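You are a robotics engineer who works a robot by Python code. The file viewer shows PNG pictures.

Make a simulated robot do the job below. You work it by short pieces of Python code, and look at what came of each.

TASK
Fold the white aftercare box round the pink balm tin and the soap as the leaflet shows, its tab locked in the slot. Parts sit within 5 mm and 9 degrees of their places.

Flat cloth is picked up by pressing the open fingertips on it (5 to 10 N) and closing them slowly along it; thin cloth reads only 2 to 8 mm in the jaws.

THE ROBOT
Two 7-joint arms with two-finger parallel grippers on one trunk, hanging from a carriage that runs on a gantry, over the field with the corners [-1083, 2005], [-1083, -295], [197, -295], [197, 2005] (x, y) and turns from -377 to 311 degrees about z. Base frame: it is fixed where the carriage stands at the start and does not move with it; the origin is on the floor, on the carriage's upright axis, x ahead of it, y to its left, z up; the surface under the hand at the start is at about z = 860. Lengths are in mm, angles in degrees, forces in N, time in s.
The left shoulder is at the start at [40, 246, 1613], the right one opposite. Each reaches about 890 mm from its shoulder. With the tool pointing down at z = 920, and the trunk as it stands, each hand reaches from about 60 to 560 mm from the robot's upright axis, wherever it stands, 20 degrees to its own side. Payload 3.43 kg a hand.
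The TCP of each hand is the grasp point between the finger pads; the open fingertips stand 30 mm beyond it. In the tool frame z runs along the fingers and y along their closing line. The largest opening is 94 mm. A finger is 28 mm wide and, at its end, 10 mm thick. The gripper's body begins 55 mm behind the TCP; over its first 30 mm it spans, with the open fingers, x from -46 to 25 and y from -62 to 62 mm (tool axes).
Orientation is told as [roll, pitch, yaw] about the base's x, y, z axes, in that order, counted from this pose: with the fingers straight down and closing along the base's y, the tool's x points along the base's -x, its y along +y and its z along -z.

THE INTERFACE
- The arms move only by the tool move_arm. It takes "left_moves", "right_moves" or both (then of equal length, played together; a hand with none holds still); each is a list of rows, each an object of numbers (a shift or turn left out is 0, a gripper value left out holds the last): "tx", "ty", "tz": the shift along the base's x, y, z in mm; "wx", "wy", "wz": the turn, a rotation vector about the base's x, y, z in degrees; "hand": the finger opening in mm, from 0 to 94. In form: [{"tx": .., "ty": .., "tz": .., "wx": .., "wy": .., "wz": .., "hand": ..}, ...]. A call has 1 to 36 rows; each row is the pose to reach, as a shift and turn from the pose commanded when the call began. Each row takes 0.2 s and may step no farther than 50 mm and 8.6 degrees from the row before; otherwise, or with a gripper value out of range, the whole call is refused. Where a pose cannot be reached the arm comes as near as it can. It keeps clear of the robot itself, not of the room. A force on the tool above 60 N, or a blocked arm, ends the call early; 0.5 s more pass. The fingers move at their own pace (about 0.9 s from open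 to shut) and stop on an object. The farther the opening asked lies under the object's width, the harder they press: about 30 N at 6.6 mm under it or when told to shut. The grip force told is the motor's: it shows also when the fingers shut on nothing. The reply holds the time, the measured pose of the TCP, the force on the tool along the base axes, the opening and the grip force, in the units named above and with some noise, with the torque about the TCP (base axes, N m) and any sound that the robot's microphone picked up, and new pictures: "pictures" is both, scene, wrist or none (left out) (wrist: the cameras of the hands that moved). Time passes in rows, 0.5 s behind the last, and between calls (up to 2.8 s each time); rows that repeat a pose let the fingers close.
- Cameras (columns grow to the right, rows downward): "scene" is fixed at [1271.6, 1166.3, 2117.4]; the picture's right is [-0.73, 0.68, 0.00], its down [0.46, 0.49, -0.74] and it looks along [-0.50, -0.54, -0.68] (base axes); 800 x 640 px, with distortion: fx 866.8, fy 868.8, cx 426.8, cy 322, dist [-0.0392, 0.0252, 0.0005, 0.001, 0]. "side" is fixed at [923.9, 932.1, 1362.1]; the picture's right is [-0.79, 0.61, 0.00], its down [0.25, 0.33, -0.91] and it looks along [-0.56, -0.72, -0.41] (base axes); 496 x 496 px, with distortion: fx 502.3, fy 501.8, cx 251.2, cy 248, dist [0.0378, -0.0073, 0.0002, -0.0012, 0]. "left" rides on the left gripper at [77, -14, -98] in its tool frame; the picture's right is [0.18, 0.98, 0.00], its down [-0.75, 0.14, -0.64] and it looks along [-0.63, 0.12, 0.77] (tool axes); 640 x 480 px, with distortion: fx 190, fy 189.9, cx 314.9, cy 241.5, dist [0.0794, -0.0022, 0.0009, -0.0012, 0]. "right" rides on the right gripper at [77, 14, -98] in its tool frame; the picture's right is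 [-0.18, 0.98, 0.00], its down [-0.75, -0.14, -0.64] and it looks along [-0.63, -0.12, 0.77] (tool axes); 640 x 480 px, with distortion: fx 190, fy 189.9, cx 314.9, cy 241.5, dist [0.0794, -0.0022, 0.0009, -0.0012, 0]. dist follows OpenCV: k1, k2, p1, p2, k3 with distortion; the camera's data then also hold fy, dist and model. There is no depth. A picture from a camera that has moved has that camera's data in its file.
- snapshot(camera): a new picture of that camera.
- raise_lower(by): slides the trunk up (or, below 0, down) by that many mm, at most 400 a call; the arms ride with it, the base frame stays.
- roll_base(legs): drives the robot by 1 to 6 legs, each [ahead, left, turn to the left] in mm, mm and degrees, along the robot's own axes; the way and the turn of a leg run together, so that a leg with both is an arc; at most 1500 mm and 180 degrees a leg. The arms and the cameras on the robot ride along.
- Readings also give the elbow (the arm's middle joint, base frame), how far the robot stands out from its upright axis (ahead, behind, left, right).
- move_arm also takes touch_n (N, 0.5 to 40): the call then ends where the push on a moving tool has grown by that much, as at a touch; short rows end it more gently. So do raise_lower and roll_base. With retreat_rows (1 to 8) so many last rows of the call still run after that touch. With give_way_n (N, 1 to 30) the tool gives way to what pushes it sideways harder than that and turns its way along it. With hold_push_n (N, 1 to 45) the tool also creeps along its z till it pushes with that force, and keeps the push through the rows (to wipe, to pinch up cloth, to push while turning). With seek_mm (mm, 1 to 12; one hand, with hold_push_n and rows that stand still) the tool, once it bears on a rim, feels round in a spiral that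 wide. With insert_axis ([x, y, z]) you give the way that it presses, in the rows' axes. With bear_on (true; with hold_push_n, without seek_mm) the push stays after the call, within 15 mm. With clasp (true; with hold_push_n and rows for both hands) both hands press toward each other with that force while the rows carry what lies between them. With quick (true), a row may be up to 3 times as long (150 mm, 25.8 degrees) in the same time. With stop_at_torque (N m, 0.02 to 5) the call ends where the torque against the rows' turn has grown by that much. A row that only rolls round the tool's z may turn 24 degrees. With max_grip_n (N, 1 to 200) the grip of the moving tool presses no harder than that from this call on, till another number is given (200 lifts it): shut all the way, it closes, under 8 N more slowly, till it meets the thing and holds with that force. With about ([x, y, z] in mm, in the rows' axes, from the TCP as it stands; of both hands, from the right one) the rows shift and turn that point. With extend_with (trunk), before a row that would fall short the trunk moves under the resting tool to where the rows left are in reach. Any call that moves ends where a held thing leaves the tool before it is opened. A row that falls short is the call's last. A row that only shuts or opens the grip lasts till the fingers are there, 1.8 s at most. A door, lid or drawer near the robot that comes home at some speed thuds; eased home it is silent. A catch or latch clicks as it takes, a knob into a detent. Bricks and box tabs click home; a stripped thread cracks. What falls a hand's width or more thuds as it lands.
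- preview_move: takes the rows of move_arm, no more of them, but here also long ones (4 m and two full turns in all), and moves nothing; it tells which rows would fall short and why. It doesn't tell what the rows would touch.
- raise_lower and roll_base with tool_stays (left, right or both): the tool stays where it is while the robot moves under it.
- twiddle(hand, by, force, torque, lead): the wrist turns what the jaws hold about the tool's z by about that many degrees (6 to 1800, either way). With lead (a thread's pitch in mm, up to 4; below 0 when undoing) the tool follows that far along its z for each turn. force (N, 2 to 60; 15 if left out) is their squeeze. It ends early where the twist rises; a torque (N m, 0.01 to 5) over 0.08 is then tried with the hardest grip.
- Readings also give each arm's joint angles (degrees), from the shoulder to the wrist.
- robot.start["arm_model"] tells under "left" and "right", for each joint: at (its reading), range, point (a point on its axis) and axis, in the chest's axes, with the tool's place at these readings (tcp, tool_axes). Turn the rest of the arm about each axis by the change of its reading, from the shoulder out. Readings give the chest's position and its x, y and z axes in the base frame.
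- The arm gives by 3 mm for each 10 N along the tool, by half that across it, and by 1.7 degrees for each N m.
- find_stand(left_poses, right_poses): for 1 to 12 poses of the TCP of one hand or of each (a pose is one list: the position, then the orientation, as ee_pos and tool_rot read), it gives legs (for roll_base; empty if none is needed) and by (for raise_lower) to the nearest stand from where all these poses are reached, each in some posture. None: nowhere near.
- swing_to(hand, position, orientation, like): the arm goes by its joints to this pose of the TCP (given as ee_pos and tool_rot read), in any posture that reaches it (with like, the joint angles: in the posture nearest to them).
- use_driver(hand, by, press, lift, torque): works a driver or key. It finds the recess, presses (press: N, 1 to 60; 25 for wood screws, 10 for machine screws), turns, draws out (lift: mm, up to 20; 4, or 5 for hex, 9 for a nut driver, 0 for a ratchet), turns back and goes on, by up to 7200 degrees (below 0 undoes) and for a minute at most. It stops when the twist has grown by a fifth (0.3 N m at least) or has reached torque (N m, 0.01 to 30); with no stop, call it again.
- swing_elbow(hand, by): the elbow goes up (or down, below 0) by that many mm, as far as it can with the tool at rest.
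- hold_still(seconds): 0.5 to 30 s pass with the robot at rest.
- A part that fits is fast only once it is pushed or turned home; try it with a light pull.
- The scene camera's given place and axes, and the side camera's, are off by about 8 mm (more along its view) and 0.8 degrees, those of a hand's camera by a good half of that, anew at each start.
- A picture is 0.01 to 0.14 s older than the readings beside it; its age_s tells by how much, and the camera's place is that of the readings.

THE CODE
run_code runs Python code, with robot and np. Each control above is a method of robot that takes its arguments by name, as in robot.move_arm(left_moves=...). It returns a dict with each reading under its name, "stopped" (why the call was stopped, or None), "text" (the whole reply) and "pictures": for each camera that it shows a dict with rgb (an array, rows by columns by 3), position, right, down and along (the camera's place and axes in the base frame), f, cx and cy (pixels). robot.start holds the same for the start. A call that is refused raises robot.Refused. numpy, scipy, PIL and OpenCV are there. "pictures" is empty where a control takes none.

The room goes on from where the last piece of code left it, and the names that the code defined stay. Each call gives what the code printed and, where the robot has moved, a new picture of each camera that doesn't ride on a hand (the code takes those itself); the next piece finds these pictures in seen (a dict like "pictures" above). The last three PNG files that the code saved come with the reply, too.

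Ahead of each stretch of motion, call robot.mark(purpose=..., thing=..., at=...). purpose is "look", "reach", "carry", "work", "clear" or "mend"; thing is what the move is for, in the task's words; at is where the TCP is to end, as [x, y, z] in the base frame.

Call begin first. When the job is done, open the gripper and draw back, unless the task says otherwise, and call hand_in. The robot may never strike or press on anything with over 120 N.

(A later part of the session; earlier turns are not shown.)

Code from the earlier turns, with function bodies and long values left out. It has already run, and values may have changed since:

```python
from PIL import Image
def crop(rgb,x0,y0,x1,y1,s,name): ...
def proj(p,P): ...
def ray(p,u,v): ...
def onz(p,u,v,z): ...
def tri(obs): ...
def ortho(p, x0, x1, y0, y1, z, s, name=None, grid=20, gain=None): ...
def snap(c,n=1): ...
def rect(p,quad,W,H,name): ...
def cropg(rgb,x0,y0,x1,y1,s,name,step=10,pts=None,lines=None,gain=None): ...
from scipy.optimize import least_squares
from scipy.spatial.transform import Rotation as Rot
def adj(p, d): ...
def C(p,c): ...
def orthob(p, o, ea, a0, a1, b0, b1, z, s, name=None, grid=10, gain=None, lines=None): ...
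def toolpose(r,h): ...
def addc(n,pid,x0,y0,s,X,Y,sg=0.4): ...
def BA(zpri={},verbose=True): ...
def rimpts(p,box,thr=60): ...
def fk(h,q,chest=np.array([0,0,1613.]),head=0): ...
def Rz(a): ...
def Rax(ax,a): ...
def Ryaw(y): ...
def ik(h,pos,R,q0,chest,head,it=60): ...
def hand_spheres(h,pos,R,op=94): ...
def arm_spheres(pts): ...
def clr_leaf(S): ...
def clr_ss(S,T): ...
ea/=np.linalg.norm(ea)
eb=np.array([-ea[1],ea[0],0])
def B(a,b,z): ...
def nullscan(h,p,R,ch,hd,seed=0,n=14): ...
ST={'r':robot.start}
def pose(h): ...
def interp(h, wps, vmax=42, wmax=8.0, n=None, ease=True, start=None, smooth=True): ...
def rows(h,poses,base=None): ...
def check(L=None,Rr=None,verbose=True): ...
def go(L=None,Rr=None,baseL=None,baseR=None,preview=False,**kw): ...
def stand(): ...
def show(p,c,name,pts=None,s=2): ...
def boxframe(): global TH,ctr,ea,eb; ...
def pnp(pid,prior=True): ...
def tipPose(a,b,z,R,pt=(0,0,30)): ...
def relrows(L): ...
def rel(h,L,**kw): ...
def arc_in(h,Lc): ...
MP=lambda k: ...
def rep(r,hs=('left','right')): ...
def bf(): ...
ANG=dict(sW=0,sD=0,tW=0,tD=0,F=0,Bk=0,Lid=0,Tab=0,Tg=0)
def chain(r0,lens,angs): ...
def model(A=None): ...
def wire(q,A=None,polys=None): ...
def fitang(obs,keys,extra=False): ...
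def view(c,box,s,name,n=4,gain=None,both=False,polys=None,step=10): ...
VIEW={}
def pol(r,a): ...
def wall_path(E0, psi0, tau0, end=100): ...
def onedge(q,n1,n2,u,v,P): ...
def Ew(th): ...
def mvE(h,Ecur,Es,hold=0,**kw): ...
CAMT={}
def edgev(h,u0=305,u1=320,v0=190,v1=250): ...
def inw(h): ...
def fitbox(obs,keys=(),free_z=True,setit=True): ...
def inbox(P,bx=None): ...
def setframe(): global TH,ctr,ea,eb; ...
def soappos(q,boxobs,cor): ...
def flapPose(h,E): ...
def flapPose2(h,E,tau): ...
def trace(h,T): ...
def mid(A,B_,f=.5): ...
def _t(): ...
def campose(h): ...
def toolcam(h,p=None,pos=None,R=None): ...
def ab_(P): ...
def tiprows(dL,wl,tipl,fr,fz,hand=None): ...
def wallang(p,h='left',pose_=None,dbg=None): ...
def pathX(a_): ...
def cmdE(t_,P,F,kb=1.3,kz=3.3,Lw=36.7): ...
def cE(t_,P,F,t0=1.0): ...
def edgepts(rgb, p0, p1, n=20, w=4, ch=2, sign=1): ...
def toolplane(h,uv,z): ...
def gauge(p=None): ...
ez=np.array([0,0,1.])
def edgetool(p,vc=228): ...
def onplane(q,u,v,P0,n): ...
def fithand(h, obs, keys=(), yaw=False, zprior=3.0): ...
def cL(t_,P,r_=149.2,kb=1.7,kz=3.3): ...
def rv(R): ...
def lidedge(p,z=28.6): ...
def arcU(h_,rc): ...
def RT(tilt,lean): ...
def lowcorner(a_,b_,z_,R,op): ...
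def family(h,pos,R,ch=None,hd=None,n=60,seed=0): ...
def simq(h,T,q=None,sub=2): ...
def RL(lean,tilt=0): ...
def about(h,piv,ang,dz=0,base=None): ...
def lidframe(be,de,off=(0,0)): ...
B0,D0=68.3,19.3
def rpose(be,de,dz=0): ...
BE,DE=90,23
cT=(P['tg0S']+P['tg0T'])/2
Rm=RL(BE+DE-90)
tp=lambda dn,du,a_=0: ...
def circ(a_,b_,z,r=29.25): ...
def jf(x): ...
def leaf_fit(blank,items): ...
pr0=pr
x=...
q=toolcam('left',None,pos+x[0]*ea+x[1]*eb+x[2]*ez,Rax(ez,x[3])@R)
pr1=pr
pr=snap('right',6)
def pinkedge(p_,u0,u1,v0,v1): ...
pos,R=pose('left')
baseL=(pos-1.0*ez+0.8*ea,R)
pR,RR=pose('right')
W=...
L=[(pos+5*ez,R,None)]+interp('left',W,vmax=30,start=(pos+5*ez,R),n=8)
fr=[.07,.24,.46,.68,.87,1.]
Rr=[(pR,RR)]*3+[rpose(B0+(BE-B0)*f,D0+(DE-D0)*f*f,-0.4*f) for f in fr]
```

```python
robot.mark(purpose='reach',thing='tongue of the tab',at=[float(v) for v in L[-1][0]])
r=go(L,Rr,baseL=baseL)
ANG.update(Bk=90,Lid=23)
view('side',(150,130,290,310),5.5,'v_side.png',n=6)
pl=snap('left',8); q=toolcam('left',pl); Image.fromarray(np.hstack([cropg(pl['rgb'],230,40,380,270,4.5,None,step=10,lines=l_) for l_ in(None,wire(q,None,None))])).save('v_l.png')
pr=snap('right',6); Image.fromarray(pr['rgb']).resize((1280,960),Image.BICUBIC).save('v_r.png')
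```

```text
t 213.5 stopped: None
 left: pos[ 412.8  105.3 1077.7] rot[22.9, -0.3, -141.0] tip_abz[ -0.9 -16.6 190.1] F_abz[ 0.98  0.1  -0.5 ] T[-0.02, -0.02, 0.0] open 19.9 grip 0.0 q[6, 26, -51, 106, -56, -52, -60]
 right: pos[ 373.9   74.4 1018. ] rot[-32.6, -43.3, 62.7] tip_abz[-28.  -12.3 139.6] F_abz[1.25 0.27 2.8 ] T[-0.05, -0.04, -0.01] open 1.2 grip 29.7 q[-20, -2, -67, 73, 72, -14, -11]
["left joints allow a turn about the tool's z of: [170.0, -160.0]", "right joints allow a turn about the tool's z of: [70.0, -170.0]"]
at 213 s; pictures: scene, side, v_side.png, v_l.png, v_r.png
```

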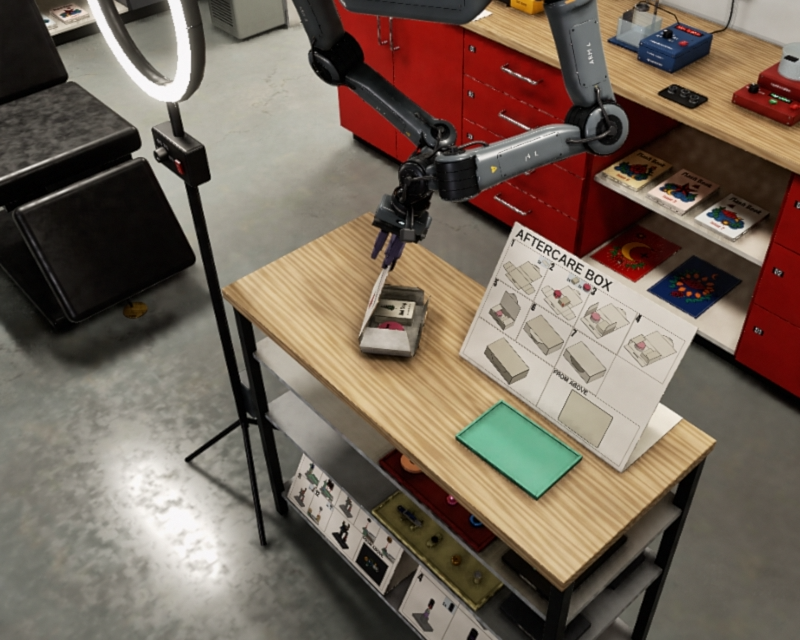

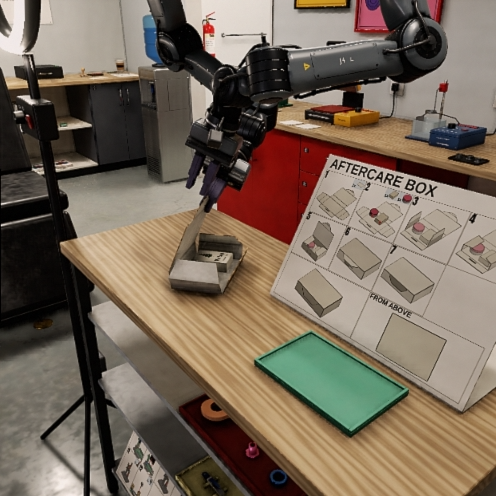

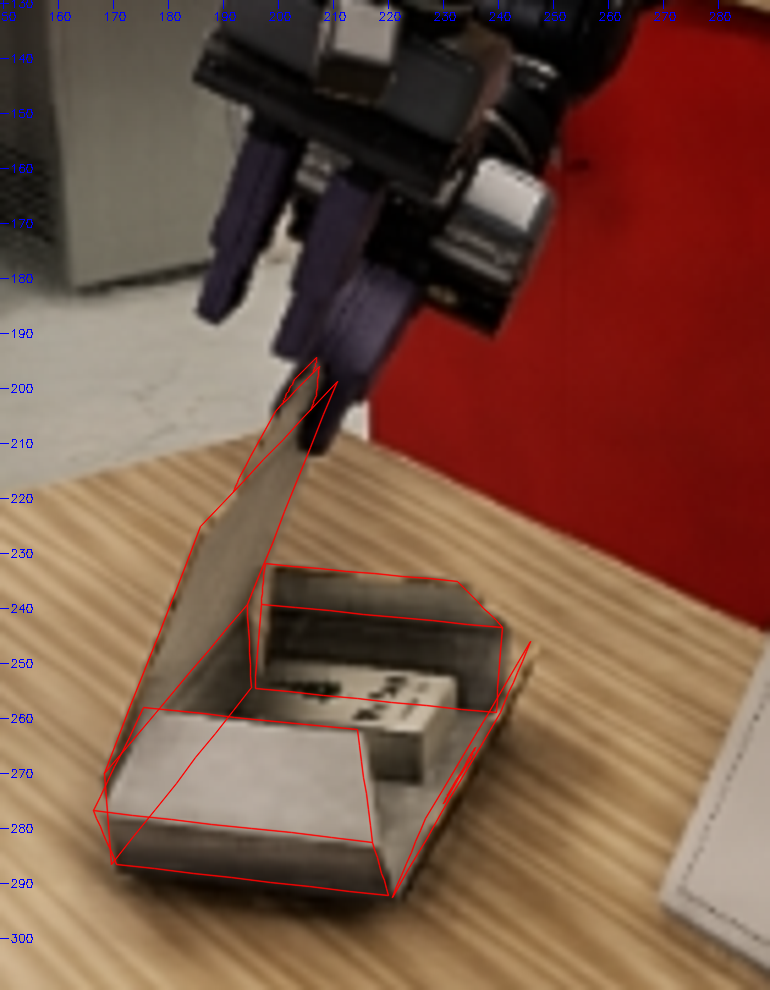

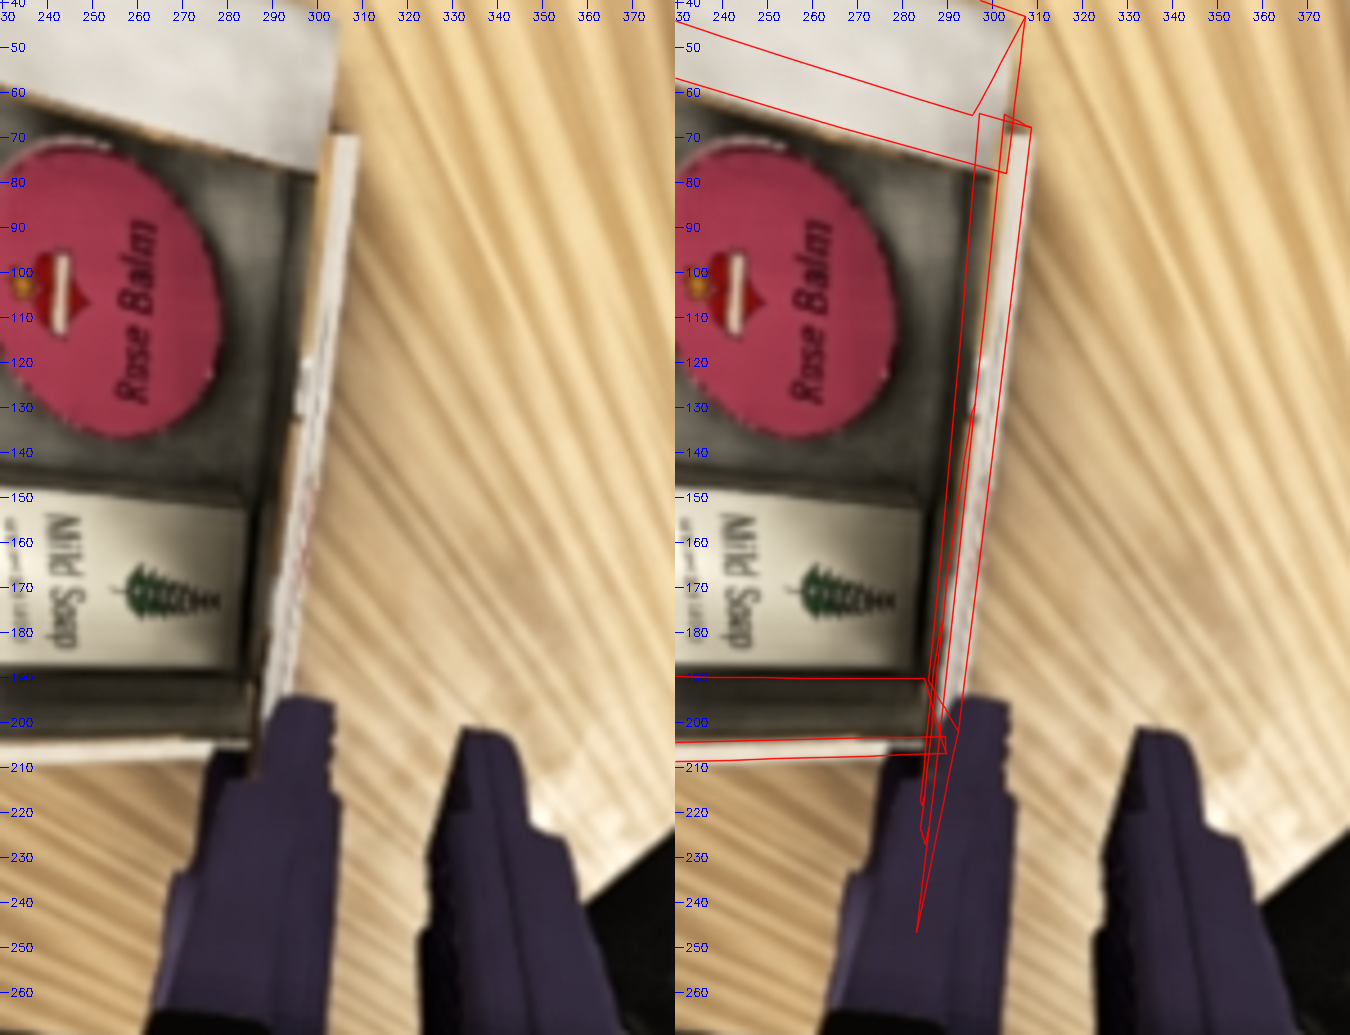

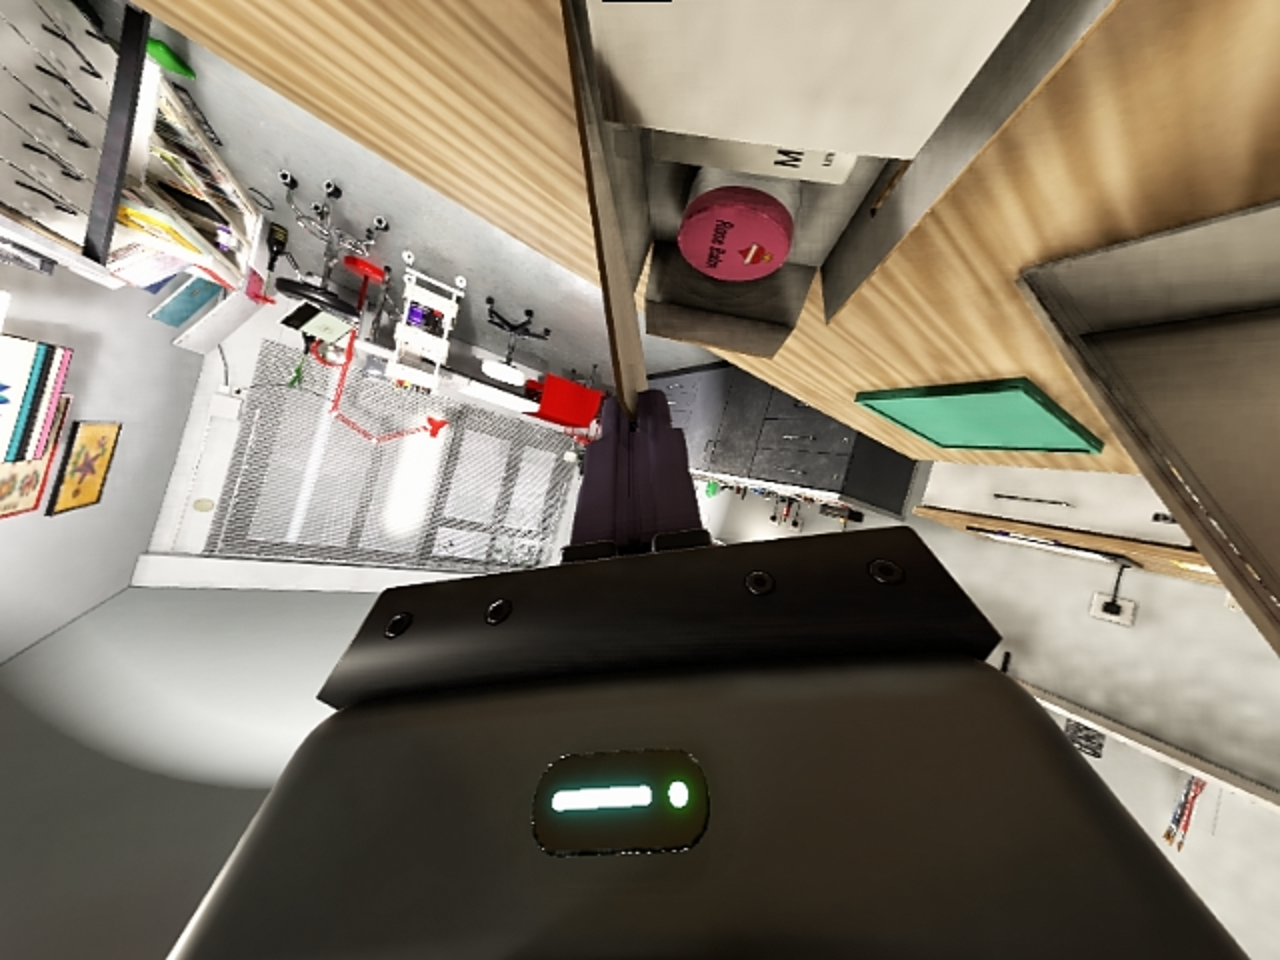

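```python
pl=snap('left',16); q=toolcam('left',pl)
Image.fromarray(np.hstack([cropg(pl['rgb'],275,160,315,230,13,None,step=5,gain=(0,170)),cropg(pl['rgb'],280,100,320,170,13,None,step=5),cropg(pl['rgb'],285,40,325,110,13,None,step=5)])).save('v_l.png')
P=model(); print({n:proj(q,P[n]).round(1).tolist() for n in('b2T','b1T','tb0T','tb1T','tb2T','tg0T','tg1T','tg2T','tg2S','tg0S')})
view('side',(185,165,235,225),16,'v_side.png',n=16,step=5,both=True)
view('scene',(365,230,415,290),16,'v_scene.png',n=16,step=5,both=True)
```

```text
{'b2T': [302.6, 64.9], 'b1T': [308.5, 67.8], 'tb0T': [296.1, 129.2], 'tb1T': [295.3, 131.2], 'tb2T': [289.9, 166.7], 'tg0T': [288.9, 177.2], 'tg1T': [288.4, 179.1], 'tg2T': [286.9, 188.4], 'tg2S': [283.9, 217.2], 'tg0S': [284.8, 216.3]}
at 213 s; pictures: v_l.png, v_side.png, v_scene.png
```

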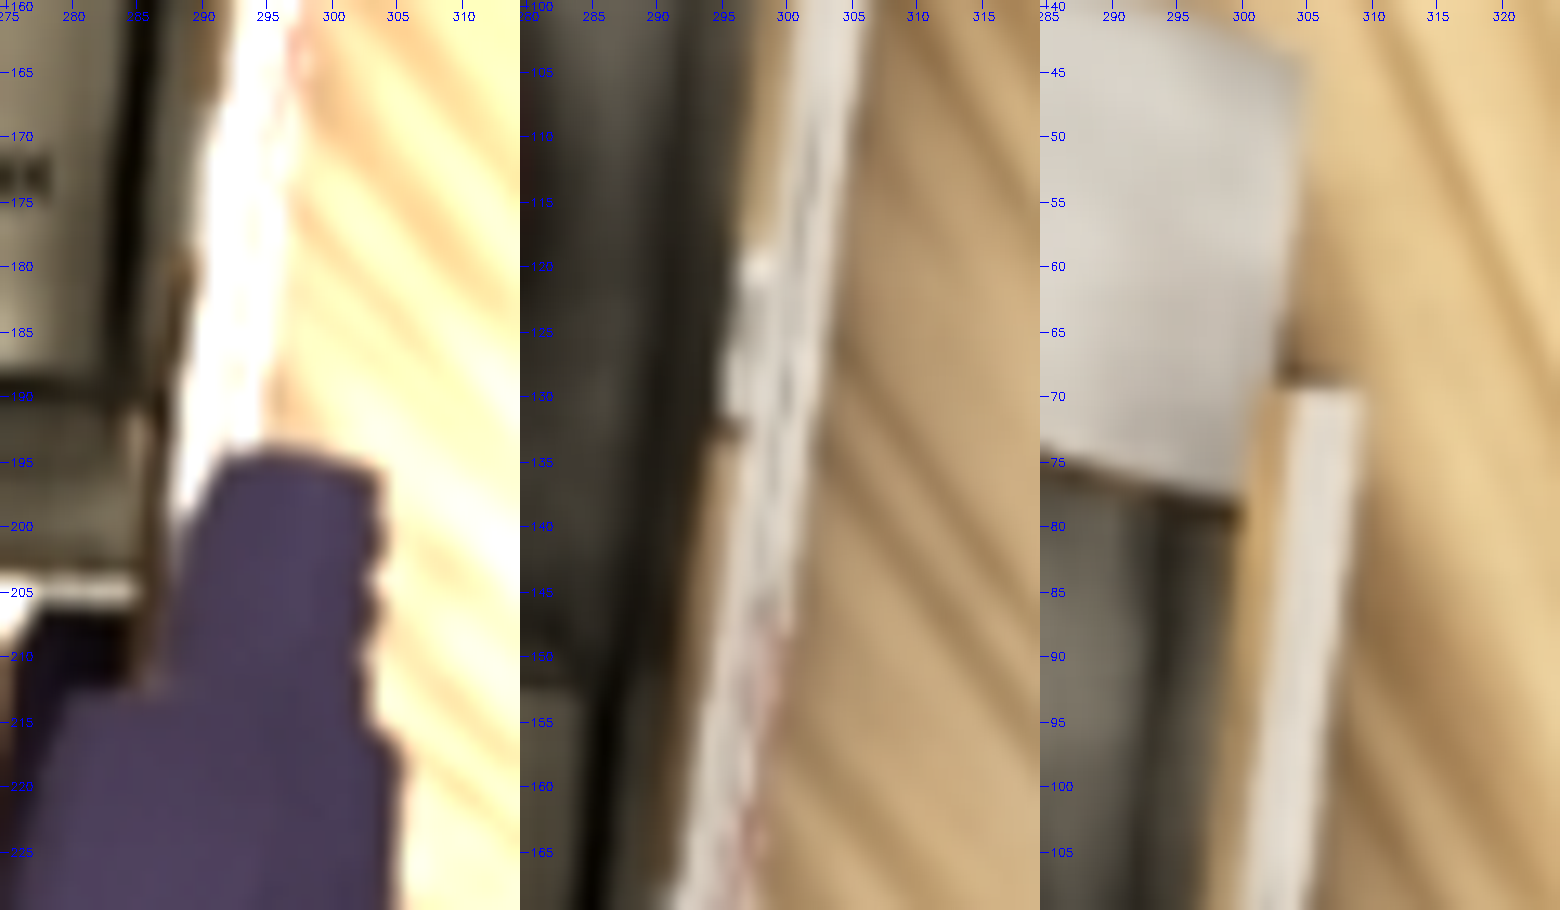

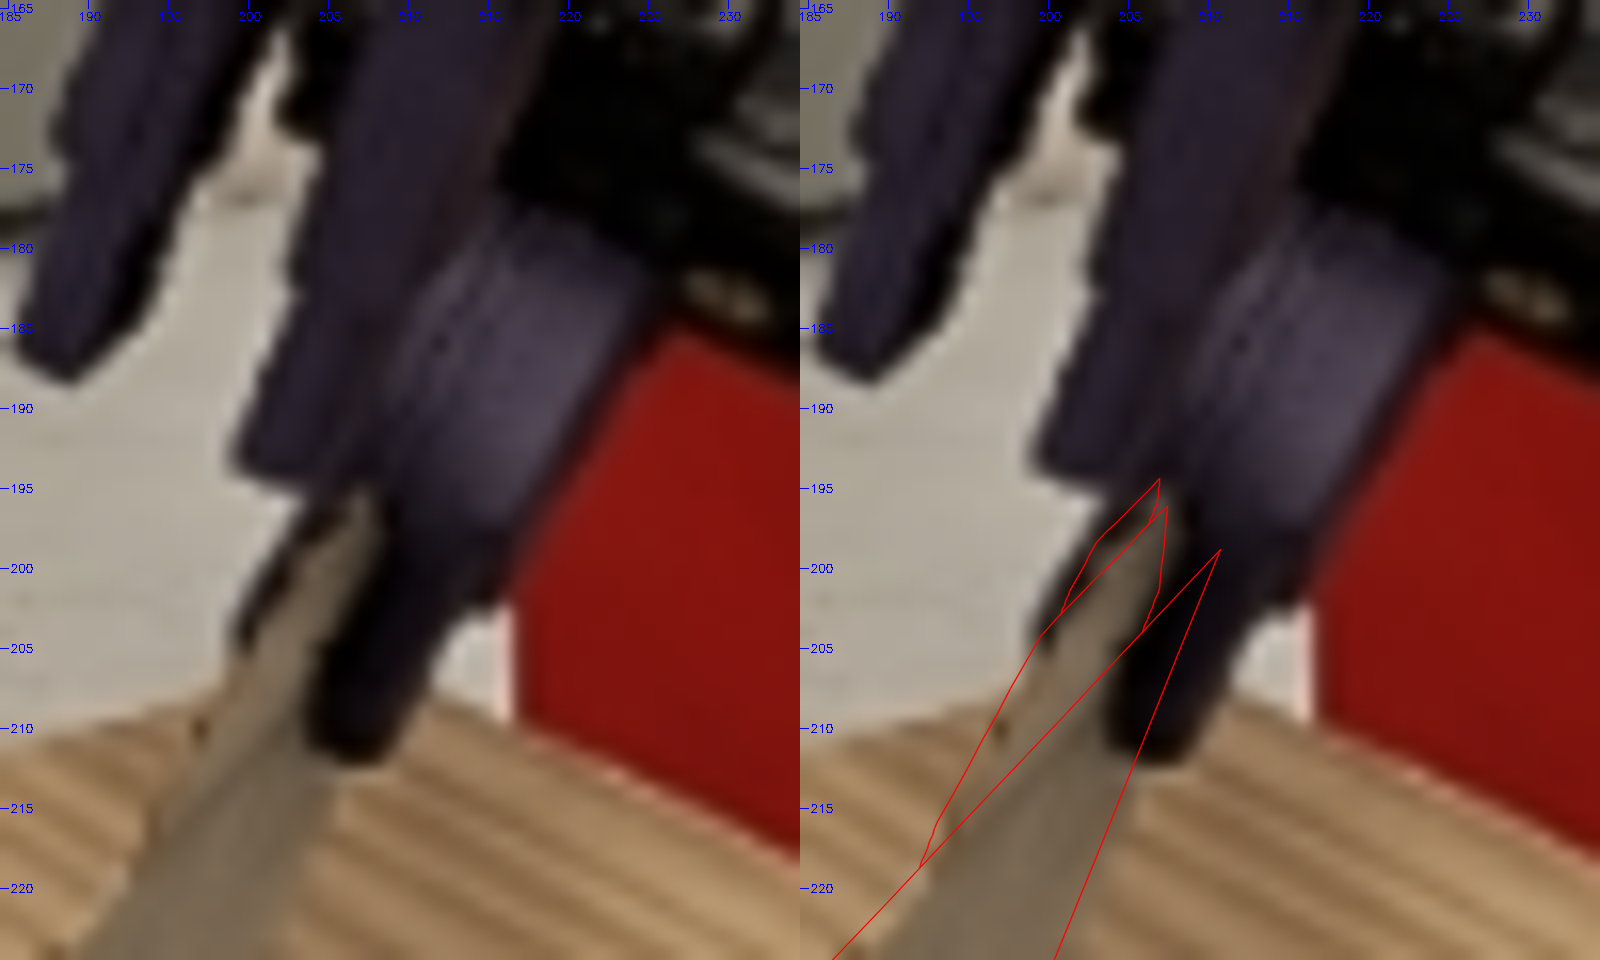

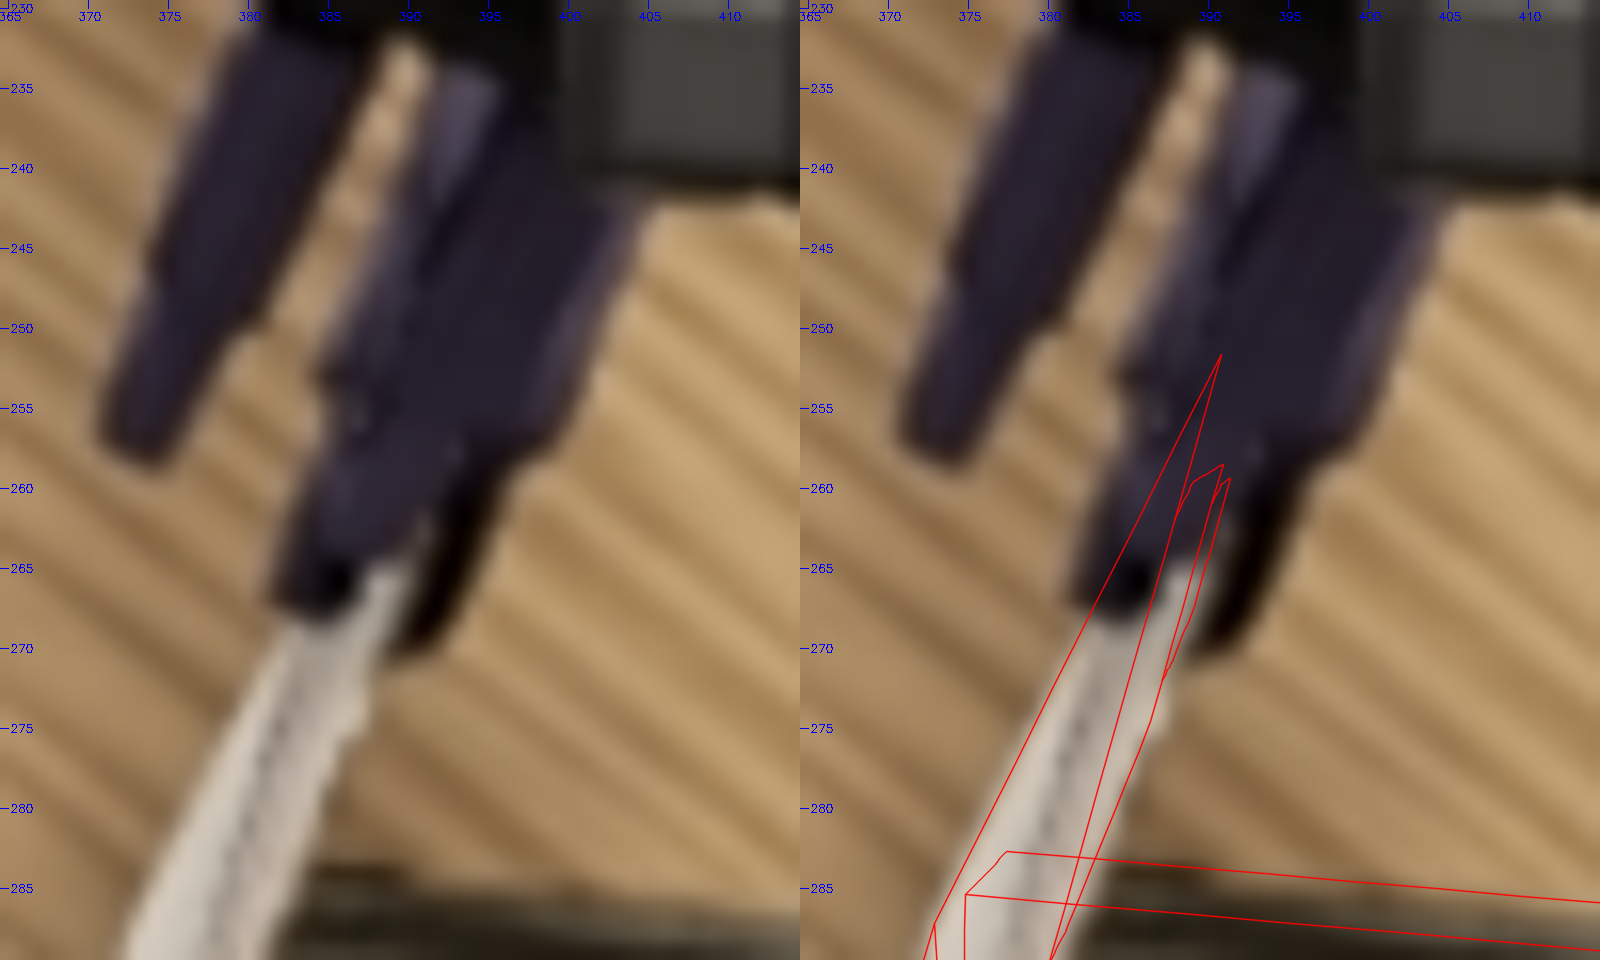

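```python
LP={'b2T':(80,0),'tb0T':(45,0),'tb1T':(45,7),'tb2T':(26,27),'tg0T':(18,27),'tg1T':(18,30.5),'tg2T':(13,36),'b1T':(80,-111)}
def fitlid(obs,x0=(0,-24,46,0,0),pr_rot=0.7):
    # x: tool x of a=0, tool y of the board's middle, tool z of the tongue's crease, turn about tool y, turn about tool z
    def f(x):
        Q=Rot.from_rotvec(np.radians([0,x[3],x[4]])).as_matrix(); out=[]
        for n,u,v in obs:
            a_,s_=LP[n]; out.append((proj(CAMT['left'],np.array(x[:3])+Q@np.array([a_,0,27-s_]))-[u,v])/0.5)
        return np.r_[np.concatenate(out),x[3]/pr_rot,x[4]/2]
    s=least_squares(f,x0); print(s.x.round(2),'sd',np.sqrt(np.diag(np.linalg.inv(s.jac.T@s.jac))).round(1),'res',(s.fun[:-2]*.5).round(1)); return s.x
xl=fitlid([('b2T',302.6,69.3),('tb1T',295.5,133),('tb2T',290.3,168),('tg0T',288.6,179),('tg2T',286.6,190.7)])
pos,R=pose('left'); print('by pose',(R.T@(cT-pos)).round(1))
print(toolplane('left',[(303.7,196),(297,194.2),(291.8,194.8),(289.5,198.5)],30).round(1))
for nm,pt in (('inner',(13.5,-10,30)),('outer',(13.5,-19,30)),('rear in',(13.5,10,30))):
    print(nm,proj(VIEW['side'],pos+R@np.array(pt)).round(1),proj(VIEW['scene'],pos+R@np.array(pt)).round(1))
```

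```text
[ -0.61 -23.62  45.78  -0.08   0.38] sd [0.4 0.3 1.3 0.7 0.4] res [ 0.1 -0.3 -0.2  0.7 -0.4  0.5  0.2 -0.1  0.2 -0.7]
by pose [  1.  -23.6  45.3]
[[ 13.5 -10.4  30. ]
 [ 13.9 -15.4  30. ]
 [ 12.7 -19.1  30. ]
 [  9.4 -20.5  30. ]]
inner [198.1 192.7] [384.  262.5]
outer [202.1 194.7] [388.1 264.2]
rear in [189.1 188.4] [374.7 258.7]
at 213 s; pictures: none, as the robot has not moved
```

```python
pos,R=pose('left'); uT=-R[:,2]; nT=-R[:,1]
def nrow(dn,du,da=0,hand=None):
    d=dn*nT+du*uT+da*ea; return (d@ea,d@eb,d[2],None,hand)
robot.mark(purpose='work',thing='tongue of the tab',at=[float(v) for v in pos+18.5*nT-12.6*uT-2.5*ea])
r=rel('left',[nrow(0,-7,-1.8),nrow(1.2,-12.2,-2.5),nrow(5.5,-12.6,-2.5),nrow(10.5,-12.6,-2.5),nrow(15.2,-12.6,-2.5),nrow(18.5,-12.6,-2.5)])
def lookL(name='v_l.png',box=(275,140,345,225),s=11):
    global pl
    pl=snap('left',16)
    Image.fromarray(np.hstack([cropg(pl['rgb'],*box,s,None,step=5),cropg(pl['rgb'],*box,s,None,step=5,gain=(0,120))])).save(name)
lookL()
view('side',(185,165,240,225),14,'v_side.png',n=16,step=5,both=True)
Image.fromarray(cropg(pl['rgb'],280,30,380,230,5,None,step=10)).save('v_l2.png')
```

```text
t 215.0 stopped: None
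 left: pos[ 406.3  108.6 1062.6] rot[24.0, -0.3, -141.0] tip_abz[ -3.8 -10.5 175.2] F_abz[-0.41 -9.71  4.3 ] T[-0.23, -0.17, 0.05] open 18.3 grip 0.1 q[5, 27, -52, 104, -50, -49, -64]
 right: pos[ 369.6   77.4 1017.1] rot[-32.7, -43.3, 63.4] tip_abz[-29.4  -7.  138.7] F_abz[ 1.98  8.95 -0.5 ] T[-0.18, -0.14, 0.25] open 1.3 grip 29.5 q[-20, -2, -67, 73, 72, -13, -11]
at 216 s; pictures: scene, side, v_l.png, v_side.png, v_l2.png
```

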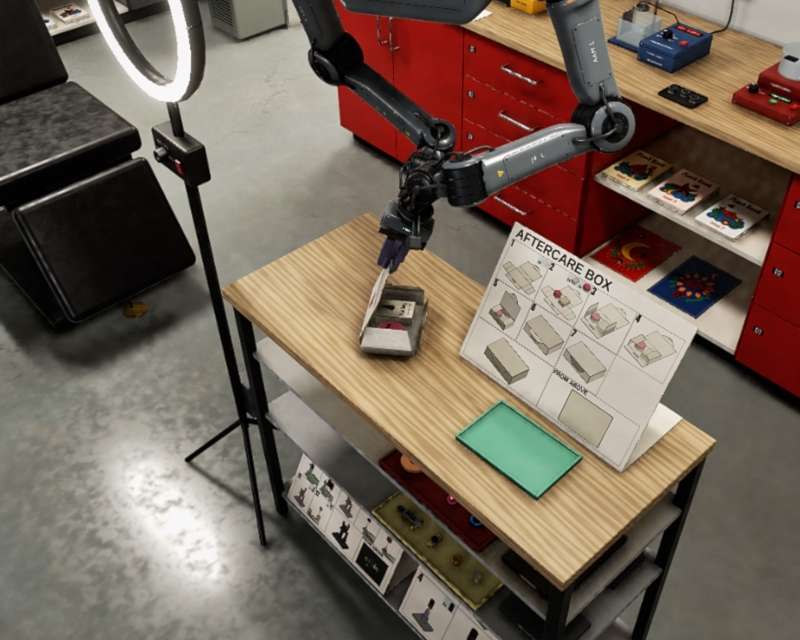

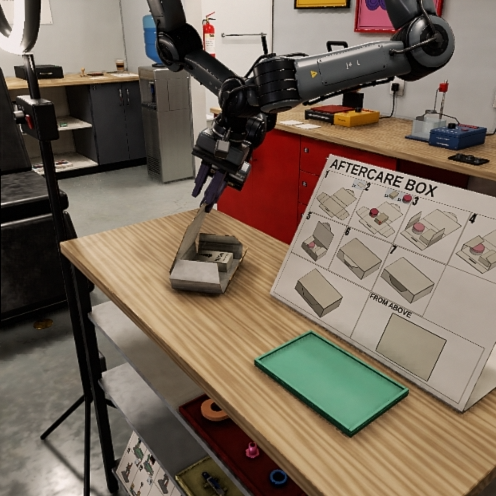

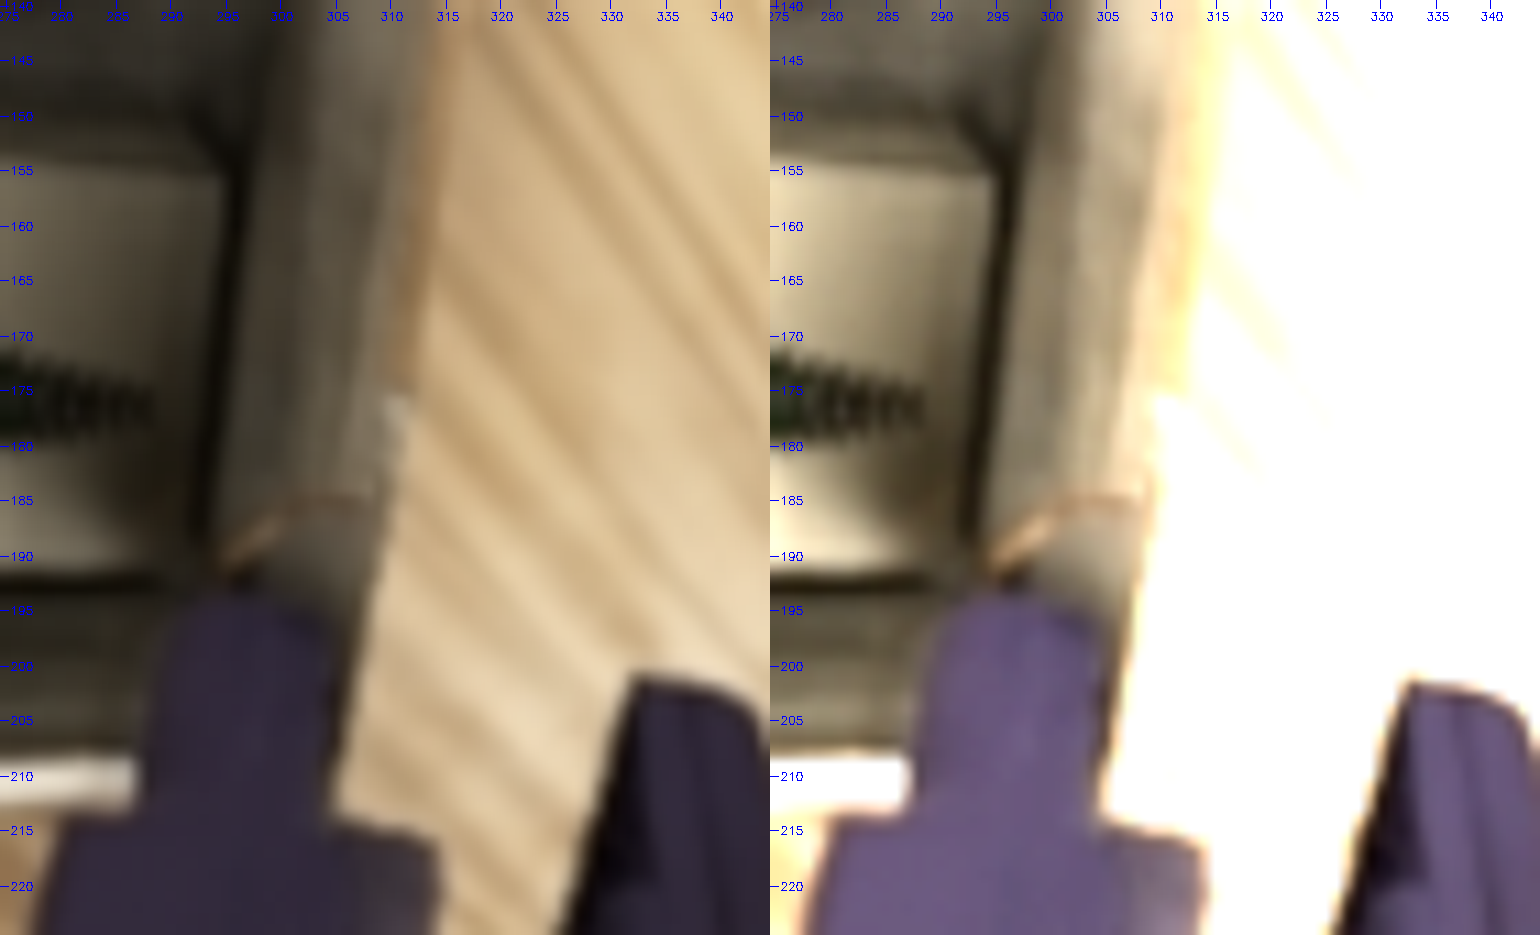

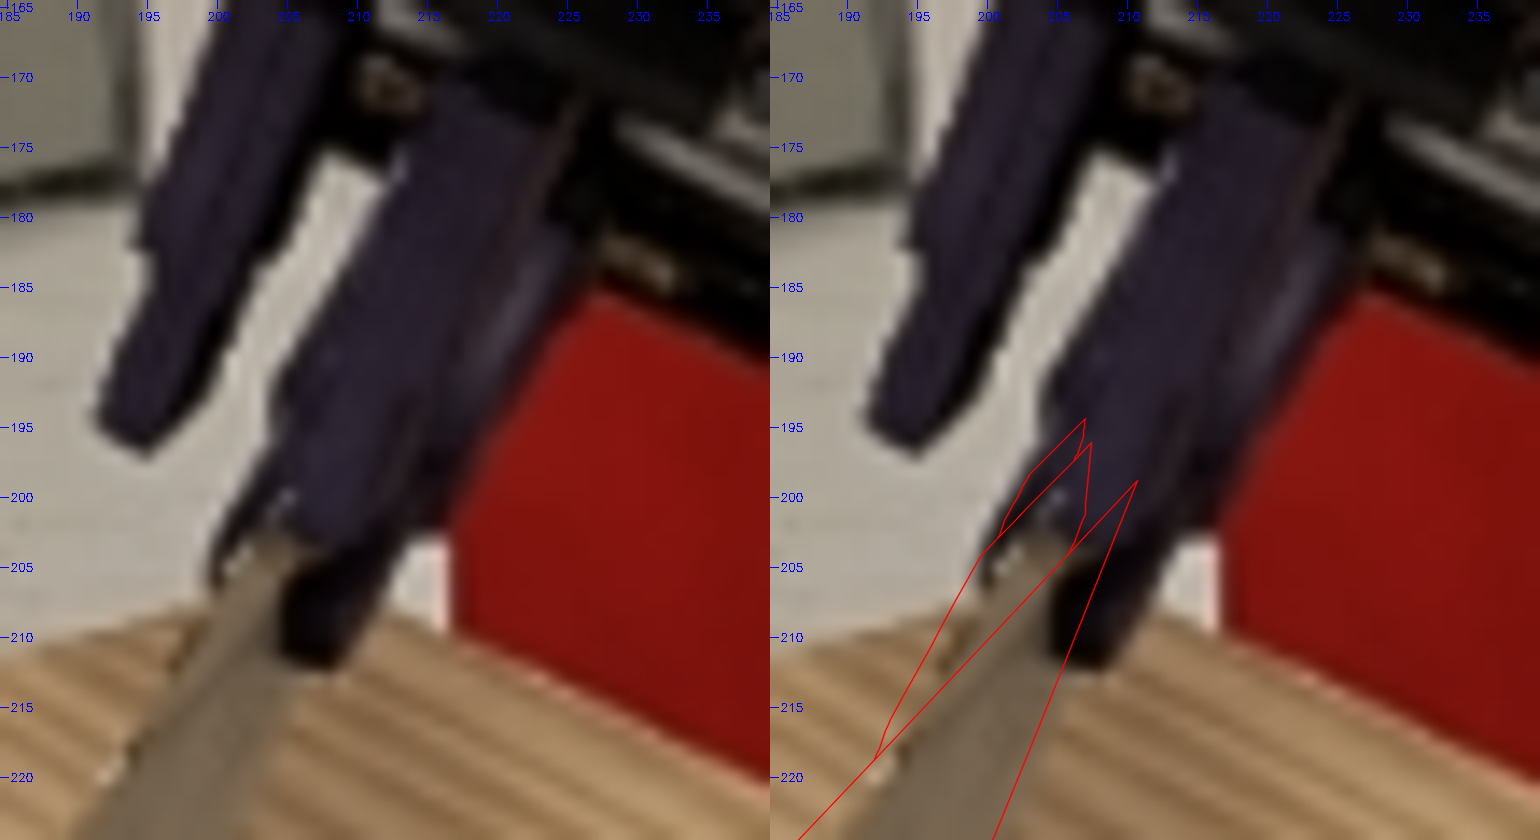

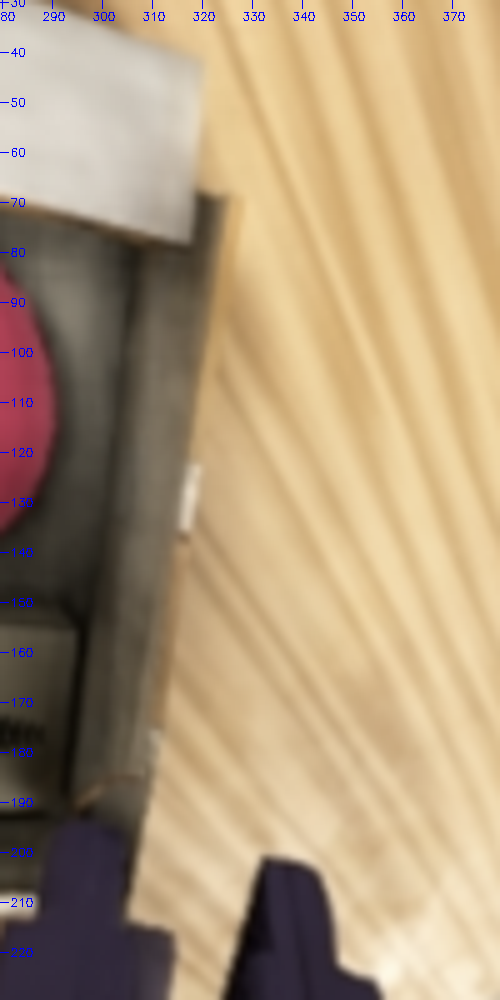

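```python
xl=fitlid([('b2T',326.5,68.7),('tb1T',316.3,137),('tb2T',311,175.3),('tg0T',309.3,184.5)],x0=(2,-8,33,0,0))
CT=CAMT['left']
def onx(u,v,x): return onplane(CT,u,v,np.array([x,0,0.]),np.array([1.,0,0]))
for nm,u,v,a_ in(('base',308,184.6,18),('knee',301.3,184.8,18),('tip',294.3,191.2,13),('tip12',294.3,191.2,12),('tip14',294.3,191.2,14)):
    print(nm,onx(u,v,xl[0]+a_).round(1), onz(CT,u,v,xl[2]).round(1))
print([proj(CT,np.array([xl[0]+18,-10,z])).round(2) for z in(30,31,32,33)])
print(toolplane('left',[(304,197.5),(297,193.3),(291.5,194.8)],30).round(1))
print(ST['r']['text'][:1500])
```

```text
[ 2.13 -7.29 35.61  0.29 -0.67] sd [0.4 0.4 1.3 0.7 0.4] res [ 0.1 -0.1 -0.2  0.4  0.1 -0.9  0.   0.6]
base [20.1 -8.5 36. ] [20.3 -8.5 35.6]
knee [ 20.1 -13.3  33.4] [ 19.2 -13.3  35.6]
tip [ 15.1 -17.7  31.5] [ 13.1 -17.8  35.6]
tip12 [ 14.1 -17.7  33.6] [ 13.1 -17.8  35.6]
tip14 [ 16.1 -17.6  29.5] [ 13.1 -17.8  35.6]
[array([305.63, 187.68]), array([305.69, 187.08]), array([305.75, 186.49]), array([305.81, 185.91])]
[[ 12.4 -10.   30. ]
 [ 14.6 -15.5  30. ]
 [ 12.7 -19.3  30. ]]
clock: 215.0
left_ee_pos: [406.3, 108.6, 1062.6]
left_tool_rot: [24.0, -0.3, -141.0]
left_ft_force: [5.8, -7.8, 4.3]
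left_ft_torque: [-0.23, -0.17, 0.05]
left_opening: 18.3
left_finger_force: 0.1
left_joint angles: [5.3, 27.4, -52.2, 104.4, -49.9, -49.1, -64.5]
left_elbow: [69.9, 335.8, 1309.9]
right_ee_pos: [369.6, 77.4, 1017.1]
right_tool_rot: [-32.7, -43.3, 63.4]
right_ft_force: [-4.1, 8.2, -0.5]
right_ft_torque: [-0.18, -0.14, 0.25]
right_opening: 1.3
right_finger_force: 29.5
right_joint angles: [-19.7, -2.2, -67.3, 72.8, 71.9, -13.4, -11.3]
right_elbow: [239.3, -247.7, 1299.1]
left joints allow a turn about the tool's z of: [160.0, -160.0]
trunk travel left (down, up): [-774.0, 7.0]
robot x, y, heading: [191.6, -42.3, 30.6]
stands out: [358.0, 137.0, 459.0, 310.0]
chest position: [187.3, -37.8, 1619.0]
chest axes: [[0.8611, 0.5084, 0.0002], [-0.5084, 0.8611, 0.0], [-0.0001, -0.0001, 1.0]]
at 216 s; pictures: none, as the robot has not moved
```

```python
r=rel('left',[nrow(1.0,-1.5),nrow(1.8,-4),nrow(1.9,-7),nrow(1.9,-10),nrow(1.9,-12.5)])
lookL(box=(280,150,345,225),s=12)
view('side',(185,175,240,230),14,'v_side.png',n=16,step=5,both=True)
Image.fromarray(cropg(pl['rgb'],280,30,380,230,5,None,step=10)).save('v_l2.png')
```

```text
t 217.1 stopped: None
 left: pos[ 405.8  110.4 1046.7] rot[22.8, -0.3, -141.1] tip_abz[ -3.1  -8.2 159. ] F_abz[ 1.03  1.74 -0.3 ] T[0.05, 0.01, 0.02] open 20.3 grip 1.0 q[6, 27, -53, 102, -48, -49, -67]
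 right: pos[ 372.6   73.6 1016.5] rot[-32.5, -43.3, 62.7] tip_abz[-29.5 -12.1 138.1] F_abz[ 0.33 -1.81  3.  ] T[-0.05, -0.07, 0.08] open 1.2 grip 30.3 q[-20, -2, -67, 73, 72, -14, -11]
at 217 s; pictures: scene, side, v_l.png, v_side.png, v_l2.png
```

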